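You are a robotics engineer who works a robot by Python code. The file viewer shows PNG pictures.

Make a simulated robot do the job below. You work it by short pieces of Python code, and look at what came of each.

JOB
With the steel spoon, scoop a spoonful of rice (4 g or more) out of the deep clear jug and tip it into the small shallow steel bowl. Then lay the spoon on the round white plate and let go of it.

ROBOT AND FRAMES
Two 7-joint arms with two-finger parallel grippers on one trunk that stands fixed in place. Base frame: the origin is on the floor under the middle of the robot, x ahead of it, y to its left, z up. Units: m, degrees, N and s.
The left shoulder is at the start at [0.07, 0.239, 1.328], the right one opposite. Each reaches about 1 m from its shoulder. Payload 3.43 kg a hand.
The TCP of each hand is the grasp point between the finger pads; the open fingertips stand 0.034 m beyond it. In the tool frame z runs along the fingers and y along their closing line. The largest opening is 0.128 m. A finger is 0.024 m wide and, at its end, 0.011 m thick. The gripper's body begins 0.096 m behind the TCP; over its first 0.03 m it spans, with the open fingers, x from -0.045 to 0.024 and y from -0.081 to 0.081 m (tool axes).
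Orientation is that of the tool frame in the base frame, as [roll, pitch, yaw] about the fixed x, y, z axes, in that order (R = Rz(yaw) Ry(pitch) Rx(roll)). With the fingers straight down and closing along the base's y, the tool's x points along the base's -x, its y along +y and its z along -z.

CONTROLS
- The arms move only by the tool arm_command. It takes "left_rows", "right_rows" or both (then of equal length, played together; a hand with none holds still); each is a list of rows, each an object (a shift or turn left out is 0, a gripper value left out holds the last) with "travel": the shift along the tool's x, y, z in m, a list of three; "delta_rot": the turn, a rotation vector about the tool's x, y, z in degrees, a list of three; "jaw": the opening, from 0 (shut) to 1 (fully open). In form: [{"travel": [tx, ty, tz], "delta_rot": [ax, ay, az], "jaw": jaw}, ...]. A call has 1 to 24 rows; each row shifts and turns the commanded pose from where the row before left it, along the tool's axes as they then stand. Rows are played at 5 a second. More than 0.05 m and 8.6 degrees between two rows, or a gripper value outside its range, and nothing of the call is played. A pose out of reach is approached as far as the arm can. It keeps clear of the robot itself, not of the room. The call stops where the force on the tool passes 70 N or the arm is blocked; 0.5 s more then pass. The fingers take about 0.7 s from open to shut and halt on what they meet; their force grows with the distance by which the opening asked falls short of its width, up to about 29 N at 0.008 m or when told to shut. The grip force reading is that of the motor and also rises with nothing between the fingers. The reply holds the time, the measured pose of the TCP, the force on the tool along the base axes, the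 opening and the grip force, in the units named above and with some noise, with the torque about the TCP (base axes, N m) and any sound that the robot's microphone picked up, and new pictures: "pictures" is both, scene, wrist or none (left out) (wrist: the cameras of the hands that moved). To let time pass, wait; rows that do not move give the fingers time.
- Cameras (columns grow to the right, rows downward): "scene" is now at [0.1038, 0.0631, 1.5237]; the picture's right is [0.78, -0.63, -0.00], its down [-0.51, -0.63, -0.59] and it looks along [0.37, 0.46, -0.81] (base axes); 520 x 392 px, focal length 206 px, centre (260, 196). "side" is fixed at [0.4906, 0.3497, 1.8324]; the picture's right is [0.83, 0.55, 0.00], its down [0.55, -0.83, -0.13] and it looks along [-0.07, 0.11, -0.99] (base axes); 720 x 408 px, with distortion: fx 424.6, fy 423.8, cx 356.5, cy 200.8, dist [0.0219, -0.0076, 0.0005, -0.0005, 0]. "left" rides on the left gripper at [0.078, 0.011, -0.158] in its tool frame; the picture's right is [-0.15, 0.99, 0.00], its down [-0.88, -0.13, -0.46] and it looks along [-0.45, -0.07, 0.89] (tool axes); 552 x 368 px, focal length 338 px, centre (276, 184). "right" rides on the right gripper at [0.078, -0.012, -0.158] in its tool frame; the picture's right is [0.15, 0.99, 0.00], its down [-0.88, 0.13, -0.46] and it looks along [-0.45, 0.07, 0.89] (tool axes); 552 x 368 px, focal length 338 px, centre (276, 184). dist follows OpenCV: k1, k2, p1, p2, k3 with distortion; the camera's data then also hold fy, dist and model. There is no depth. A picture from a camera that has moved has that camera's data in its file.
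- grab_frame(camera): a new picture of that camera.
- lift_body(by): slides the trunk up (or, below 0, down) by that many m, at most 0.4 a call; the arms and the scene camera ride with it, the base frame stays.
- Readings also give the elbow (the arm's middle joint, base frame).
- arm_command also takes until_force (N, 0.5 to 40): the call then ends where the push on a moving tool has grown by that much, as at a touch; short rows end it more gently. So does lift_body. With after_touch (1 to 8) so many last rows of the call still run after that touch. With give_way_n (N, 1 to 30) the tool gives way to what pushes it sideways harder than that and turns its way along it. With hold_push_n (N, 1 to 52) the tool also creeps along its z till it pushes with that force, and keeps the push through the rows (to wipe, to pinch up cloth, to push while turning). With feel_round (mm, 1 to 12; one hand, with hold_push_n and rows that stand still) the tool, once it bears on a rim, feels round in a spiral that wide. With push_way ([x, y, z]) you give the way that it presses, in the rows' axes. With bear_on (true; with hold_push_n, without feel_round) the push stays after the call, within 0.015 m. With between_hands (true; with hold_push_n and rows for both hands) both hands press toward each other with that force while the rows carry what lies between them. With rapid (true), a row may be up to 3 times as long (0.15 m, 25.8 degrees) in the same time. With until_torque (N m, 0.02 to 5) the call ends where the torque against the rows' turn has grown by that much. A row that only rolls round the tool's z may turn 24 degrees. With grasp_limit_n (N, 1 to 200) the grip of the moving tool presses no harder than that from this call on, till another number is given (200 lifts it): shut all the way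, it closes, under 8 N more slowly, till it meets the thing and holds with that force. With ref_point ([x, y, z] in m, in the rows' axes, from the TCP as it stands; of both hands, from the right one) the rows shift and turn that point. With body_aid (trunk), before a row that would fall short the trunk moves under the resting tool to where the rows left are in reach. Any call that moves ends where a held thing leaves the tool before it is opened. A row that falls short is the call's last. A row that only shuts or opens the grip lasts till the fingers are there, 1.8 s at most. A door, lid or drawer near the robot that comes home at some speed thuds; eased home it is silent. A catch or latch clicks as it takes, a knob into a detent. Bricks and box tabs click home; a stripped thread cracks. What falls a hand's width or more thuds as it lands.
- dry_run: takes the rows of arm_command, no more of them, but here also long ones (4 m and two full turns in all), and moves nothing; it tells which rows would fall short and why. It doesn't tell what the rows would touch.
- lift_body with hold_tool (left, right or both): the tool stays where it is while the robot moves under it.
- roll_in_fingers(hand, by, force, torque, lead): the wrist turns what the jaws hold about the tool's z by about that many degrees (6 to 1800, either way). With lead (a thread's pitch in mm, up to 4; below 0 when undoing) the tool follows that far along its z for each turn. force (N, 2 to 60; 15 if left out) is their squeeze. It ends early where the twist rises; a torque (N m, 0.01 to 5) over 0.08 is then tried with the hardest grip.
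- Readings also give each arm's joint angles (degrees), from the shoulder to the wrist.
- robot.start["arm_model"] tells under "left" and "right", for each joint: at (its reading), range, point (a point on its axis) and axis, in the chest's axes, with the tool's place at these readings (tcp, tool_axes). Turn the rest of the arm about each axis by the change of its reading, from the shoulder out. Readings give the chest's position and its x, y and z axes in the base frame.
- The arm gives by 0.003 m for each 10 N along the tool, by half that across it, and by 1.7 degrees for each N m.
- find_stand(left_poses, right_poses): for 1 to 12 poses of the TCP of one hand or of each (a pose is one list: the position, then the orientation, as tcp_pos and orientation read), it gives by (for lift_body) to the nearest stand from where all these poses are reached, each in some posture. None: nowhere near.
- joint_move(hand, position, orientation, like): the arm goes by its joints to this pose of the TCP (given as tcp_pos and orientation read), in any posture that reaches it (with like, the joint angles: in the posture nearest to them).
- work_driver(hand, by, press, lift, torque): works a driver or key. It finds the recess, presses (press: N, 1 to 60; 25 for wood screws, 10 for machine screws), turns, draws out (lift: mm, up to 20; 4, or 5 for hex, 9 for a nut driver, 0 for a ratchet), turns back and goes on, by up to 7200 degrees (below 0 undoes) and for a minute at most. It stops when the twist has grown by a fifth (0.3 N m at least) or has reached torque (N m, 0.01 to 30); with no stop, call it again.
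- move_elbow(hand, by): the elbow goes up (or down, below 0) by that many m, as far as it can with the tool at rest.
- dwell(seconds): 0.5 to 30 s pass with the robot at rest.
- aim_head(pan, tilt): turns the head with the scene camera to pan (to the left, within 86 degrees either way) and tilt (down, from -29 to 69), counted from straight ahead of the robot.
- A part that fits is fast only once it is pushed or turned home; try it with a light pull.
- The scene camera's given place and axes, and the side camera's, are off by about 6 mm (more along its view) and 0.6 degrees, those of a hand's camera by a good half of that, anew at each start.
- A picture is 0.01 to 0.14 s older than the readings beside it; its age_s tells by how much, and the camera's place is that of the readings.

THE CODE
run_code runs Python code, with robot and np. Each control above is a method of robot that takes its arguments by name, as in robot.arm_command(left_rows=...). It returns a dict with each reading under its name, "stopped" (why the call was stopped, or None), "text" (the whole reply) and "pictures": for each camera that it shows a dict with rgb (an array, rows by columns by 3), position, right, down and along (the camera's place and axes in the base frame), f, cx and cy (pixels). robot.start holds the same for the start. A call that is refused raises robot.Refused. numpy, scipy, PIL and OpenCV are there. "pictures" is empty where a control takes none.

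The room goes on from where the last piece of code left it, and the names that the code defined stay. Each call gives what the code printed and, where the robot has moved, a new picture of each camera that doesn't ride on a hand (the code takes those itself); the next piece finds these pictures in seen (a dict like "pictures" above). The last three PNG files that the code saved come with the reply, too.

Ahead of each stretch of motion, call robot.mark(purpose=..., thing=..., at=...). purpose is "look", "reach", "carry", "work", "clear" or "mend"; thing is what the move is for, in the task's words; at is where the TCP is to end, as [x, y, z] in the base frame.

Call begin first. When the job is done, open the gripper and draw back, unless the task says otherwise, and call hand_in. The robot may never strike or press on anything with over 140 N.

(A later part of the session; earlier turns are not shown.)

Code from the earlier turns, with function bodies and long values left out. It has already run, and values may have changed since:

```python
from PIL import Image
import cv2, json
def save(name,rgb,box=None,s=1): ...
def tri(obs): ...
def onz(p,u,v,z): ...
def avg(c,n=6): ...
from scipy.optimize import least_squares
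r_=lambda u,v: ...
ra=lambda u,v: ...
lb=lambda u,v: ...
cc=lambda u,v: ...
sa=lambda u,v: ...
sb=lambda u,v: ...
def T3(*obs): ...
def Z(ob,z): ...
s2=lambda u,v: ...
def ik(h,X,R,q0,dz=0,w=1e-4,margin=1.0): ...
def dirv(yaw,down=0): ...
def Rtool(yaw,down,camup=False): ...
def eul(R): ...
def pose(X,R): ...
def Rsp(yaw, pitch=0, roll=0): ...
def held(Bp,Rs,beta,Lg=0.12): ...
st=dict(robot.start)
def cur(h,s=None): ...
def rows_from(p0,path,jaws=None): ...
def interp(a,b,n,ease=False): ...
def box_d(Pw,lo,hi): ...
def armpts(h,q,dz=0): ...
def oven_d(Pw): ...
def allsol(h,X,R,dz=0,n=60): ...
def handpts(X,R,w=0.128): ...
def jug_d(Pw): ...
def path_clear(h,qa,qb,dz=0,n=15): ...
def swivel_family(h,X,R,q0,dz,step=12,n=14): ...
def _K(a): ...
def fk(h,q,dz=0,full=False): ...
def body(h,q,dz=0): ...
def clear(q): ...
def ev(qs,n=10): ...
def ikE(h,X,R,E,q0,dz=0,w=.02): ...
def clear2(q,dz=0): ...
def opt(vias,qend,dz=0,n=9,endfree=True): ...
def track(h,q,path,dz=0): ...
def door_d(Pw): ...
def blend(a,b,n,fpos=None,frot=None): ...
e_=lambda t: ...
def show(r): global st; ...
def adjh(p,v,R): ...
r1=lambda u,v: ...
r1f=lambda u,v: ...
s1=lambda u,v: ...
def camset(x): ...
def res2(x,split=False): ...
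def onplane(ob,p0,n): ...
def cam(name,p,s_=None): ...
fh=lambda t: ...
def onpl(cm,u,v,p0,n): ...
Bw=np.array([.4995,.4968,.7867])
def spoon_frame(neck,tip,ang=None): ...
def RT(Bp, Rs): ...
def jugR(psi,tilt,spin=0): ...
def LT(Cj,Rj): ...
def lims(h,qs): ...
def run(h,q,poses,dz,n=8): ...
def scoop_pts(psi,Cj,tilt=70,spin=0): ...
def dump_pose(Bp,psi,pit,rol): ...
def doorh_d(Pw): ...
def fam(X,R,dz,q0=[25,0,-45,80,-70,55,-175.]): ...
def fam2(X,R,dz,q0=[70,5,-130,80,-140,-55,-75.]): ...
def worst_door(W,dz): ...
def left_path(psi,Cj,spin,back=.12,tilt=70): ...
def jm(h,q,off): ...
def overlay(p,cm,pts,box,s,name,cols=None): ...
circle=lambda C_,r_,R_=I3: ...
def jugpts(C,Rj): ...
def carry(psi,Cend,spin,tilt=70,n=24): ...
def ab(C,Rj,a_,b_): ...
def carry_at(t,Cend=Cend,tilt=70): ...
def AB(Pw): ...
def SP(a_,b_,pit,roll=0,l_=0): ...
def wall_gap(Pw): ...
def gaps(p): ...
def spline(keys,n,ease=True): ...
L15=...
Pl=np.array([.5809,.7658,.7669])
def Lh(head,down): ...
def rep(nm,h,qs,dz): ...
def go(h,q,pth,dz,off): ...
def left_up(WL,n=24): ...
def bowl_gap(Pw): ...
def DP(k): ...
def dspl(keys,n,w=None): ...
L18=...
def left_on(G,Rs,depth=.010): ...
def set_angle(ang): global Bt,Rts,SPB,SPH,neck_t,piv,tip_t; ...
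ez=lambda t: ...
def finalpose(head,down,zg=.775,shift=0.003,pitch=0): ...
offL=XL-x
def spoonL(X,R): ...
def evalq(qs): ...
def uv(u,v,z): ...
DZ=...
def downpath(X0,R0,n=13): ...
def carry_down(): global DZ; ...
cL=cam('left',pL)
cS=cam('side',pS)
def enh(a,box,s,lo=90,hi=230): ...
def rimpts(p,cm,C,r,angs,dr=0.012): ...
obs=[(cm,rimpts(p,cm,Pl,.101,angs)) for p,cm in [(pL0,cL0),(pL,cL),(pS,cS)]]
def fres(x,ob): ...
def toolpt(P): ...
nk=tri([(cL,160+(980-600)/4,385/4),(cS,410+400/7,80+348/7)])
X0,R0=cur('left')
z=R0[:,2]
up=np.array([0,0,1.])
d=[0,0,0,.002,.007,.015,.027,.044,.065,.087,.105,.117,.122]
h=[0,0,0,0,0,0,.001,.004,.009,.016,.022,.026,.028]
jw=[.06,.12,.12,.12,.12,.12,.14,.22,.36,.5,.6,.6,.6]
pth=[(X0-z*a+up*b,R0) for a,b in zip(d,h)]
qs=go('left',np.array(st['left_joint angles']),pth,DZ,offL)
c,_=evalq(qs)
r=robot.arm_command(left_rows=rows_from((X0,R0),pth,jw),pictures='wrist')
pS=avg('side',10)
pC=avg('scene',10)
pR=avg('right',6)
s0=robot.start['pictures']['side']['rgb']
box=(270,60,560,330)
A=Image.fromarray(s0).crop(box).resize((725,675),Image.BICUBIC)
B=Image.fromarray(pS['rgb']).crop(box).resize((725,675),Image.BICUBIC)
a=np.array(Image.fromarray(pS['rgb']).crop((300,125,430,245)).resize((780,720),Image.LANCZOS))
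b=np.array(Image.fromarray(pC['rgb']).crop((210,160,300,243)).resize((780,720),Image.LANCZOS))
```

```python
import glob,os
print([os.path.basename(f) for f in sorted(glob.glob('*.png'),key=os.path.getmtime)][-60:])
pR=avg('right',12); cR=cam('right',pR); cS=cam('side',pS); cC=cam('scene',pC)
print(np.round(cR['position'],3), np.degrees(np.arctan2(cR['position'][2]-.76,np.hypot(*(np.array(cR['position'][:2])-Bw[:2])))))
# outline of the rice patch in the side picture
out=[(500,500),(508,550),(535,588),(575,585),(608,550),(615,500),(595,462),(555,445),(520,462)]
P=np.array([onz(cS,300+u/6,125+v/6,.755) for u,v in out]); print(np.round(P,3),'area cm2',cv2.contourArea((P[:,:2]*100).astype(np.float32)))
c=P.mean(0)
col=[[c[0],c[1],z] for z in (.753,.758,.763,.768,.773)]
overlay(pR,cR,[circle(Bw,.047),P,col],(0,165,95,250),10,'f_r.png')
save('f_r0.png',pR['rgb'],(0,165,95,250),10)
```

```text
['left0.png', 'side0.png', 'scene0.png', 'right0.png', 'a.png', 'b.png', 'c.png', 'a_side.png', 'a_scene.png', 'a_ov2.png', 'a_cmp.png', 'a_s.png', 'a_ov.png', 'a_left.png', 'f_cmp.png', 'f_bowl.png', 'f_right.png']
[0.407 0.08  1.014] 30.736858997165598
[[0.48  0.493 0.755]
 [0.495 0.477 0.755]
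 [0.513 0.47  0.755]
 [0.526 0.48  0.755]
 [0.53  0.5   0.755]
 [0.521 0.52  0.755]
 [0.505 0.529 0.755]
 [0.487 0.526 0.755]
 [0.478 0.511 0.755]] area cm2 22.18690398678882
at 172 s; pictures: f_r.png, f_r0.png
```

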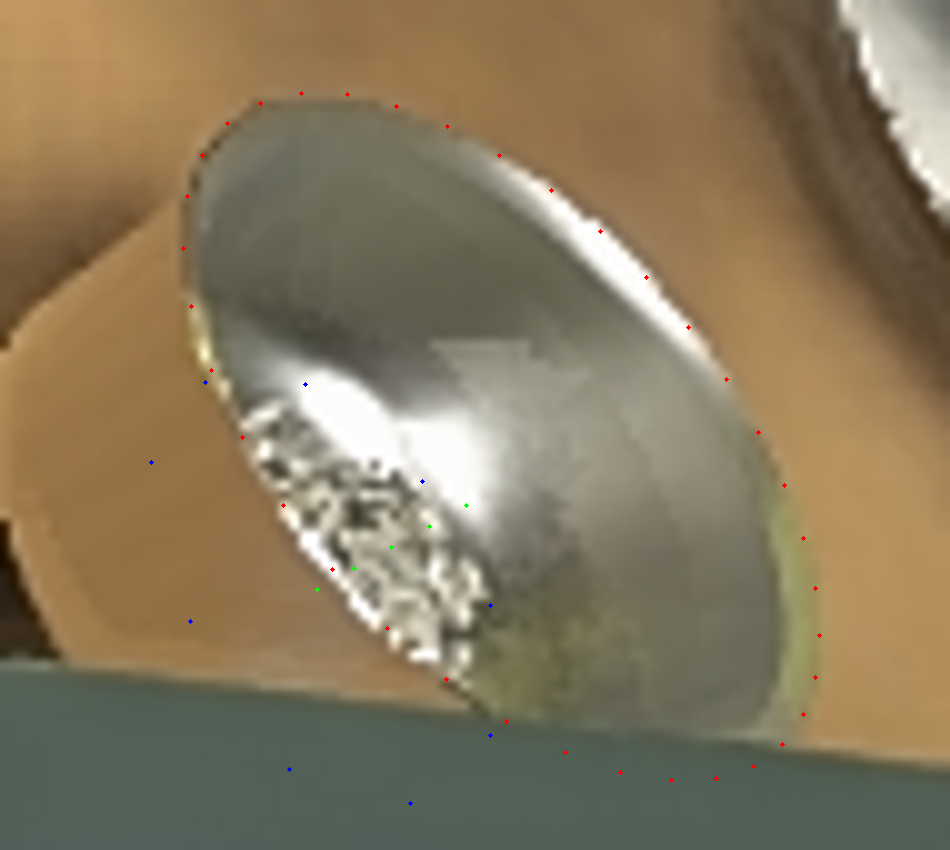

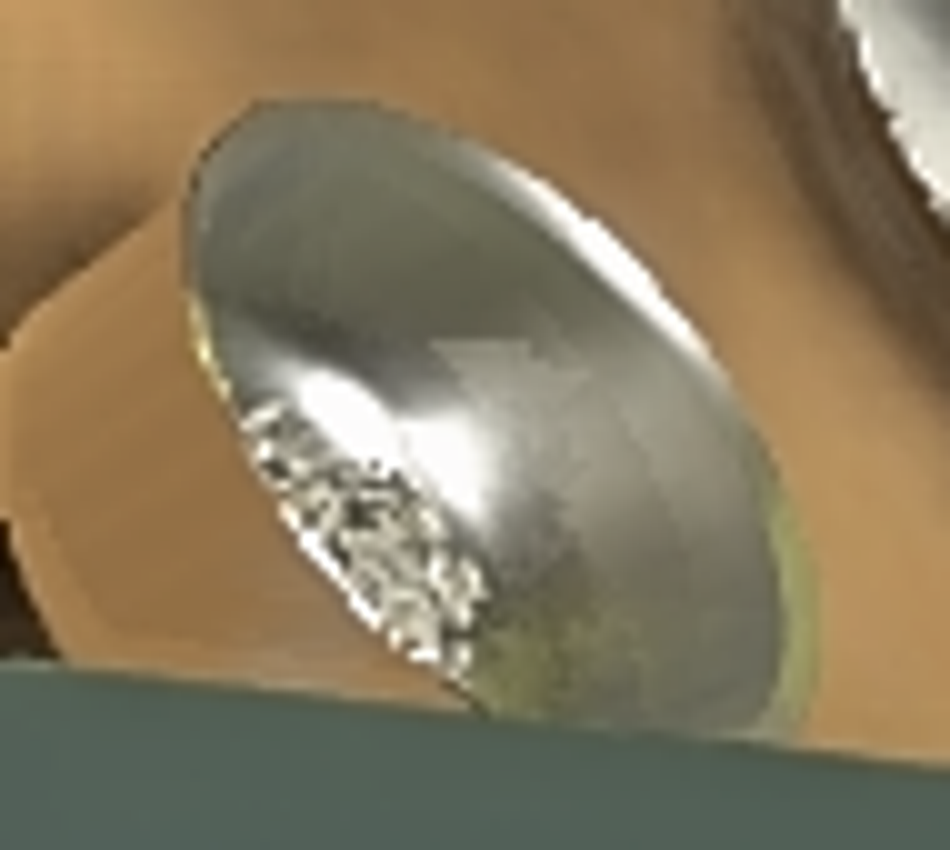

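```python
found=[]
def scan(nm,o,d=0):
    if isinstance(o,dict):
        if 'rgb' in o and isinstance(o['rgb'],np.ndarray): found.append((nm,o)); return
        if d<3:
            for k,v in o.items(): scan(f'{nm}.{k}',v,d+1)
    elif isinstance(o,(list,tuple)) and d<2 and len(o)<30:
        for i,v in enumerate(o): scan(f'{nm}[{i}]',v,d+1)
for k,v in list(globals().items()):
    if not k.startswith('__') and k not in('found',): scan(k,v)
sn=set(); fl=[]
for nm,o in found:
    if id(o['rgb']) in sn: continue
    sn.add(id(o['rgb'])); fl.append((nm,o))
print([(nm,o['rgb'].shape[1]) for nm,o in fl])
from PIL import ImageDraw
hs=[(nm,o) for nm,o in fl if o['rgb'].shape[1]==552]
W=6; sheet=Image.new('RGB',(W*276,((len(hs)+W-1)//W)*184))
for i,(nm,o) in enumerate(hs):
    im=Image.fromarray(o['rgb']).resize((276,184)); ImageDraw.Draw(im).text((3,3),nm,fill=(255,0,0)); sheet.paste(im,((i%W)*276,(i//W)*184))
sheet.save('sheet.png')
```

```text
[('seen.scene', 520), ('seen.side', 720), ('r.pictures.left', 552), ('p.pictures.side', 720), ('cs.scene', 520), ('cs.side', 720), ('cs.left', 552), ('cs.right', 552), ('cs.right1', 552), ('st.pictures.scene', 520), ('st.pictures.right', 552), ('st.pictures.left', 552), ('st.pictures.side', 720), ('S1', 720), ('ob[0][0]', 552), ('ob[1][0]', 720), ('R2', 552), ('S2', 720), ('C2', 520), ('L2', 552), ('cR', 552), ('cS', 720), ('R3', 552), ('g.pictures.right', 552), ('R4', 552), ('R5', 552), ('S5', 720), ('L5', 552), ('C5', 520), ('cC', 520), ('R6', 552), ('S6', 720), ('C6', 520), ('S7', 720), ('C7', 520), ('R7', 552), ('L7', 552), ('S8', 720), ('C8', 520), ('L8', 552), ('R8', 552), ('L9', 552), ('S9', 720), ('L10', 552), ('L11', 552), ('S11', 720), ('L12', 552), ('L13', 552), ('S13', 720), ('C13', 520), ('R13', 552), ('L14', 552), ('S14',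 720), ('L15', 552), ('S15', 720), ('S16', 720), ('C16', 520), ('L17', 552), ('S18', 720), ('L18', 552), ('S19', 720), ('S20', 720), ('L20', 552), ('L21', 552), ('S21', 720), ('C21', 520), ('L22', 552), ('S22', 720), ('R22', 552), ('L23', 552), ('S23', 720), ('C23', 520), ('pL0', 552)]
at 172 s; pictures: sheet.png
```

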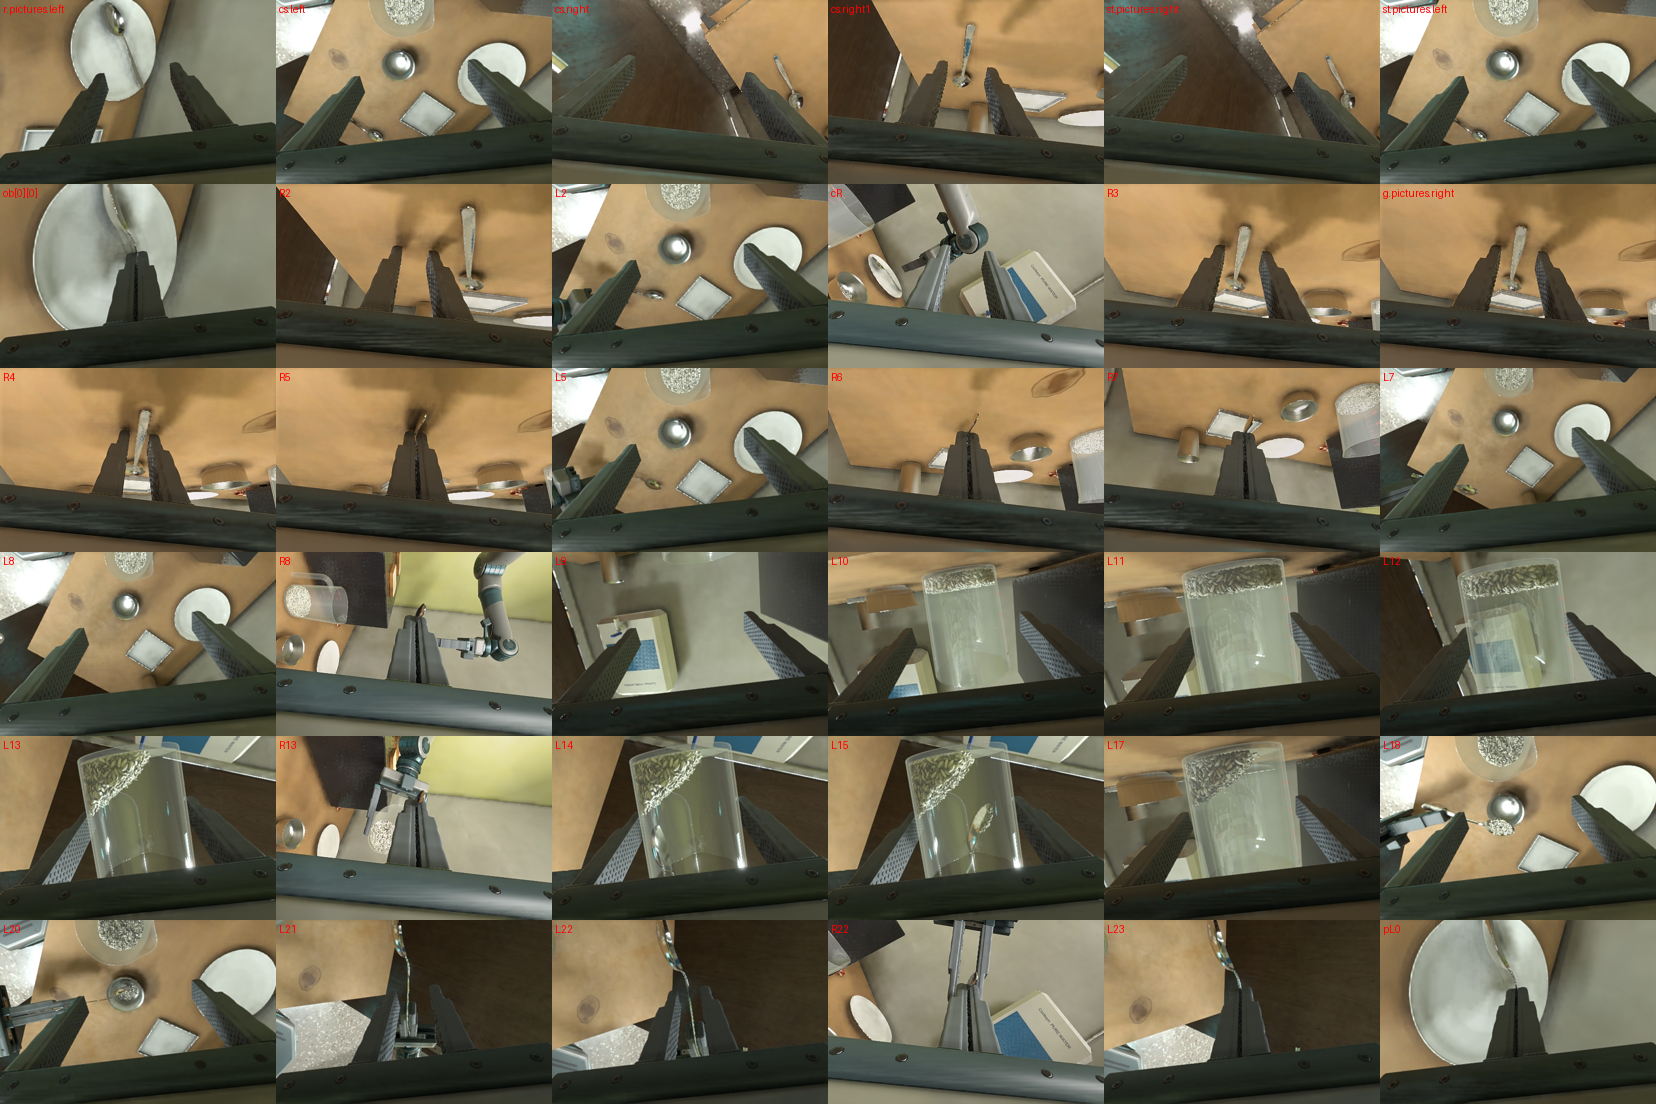

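```python
a=np.array(Image.fromarray(L15['rgb']).crop((270,120,350,220)).resize((640,800),Image.BICUBIC))
b=np.array(Image.fromarray(L18['rgb']).crop((200,110,296,230)).resize((640,800),Image.BICUBIC))
Image.fromarray(np.hstack([a,b])).save('load.png')
```

```text
at 172 s; pictures: load.png
```

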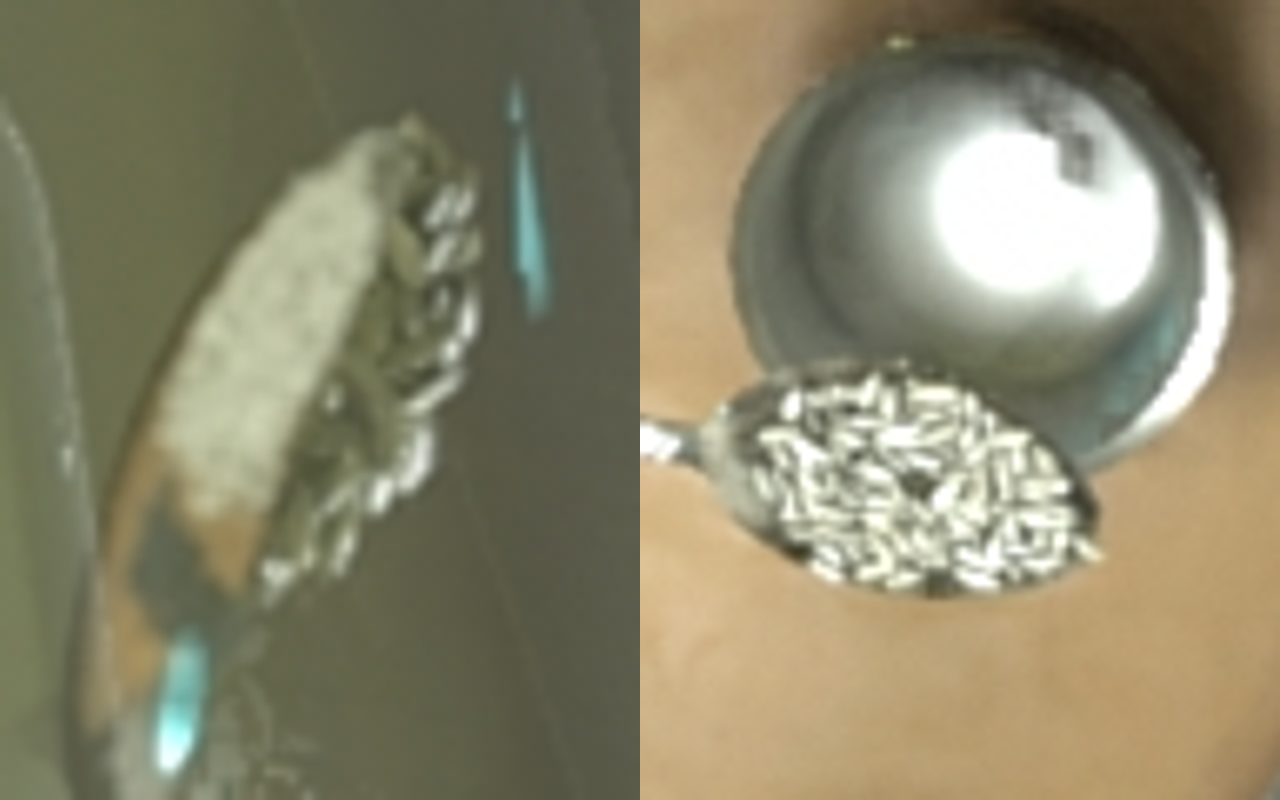

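Request:
hand_in()

```text
Handed in.
```

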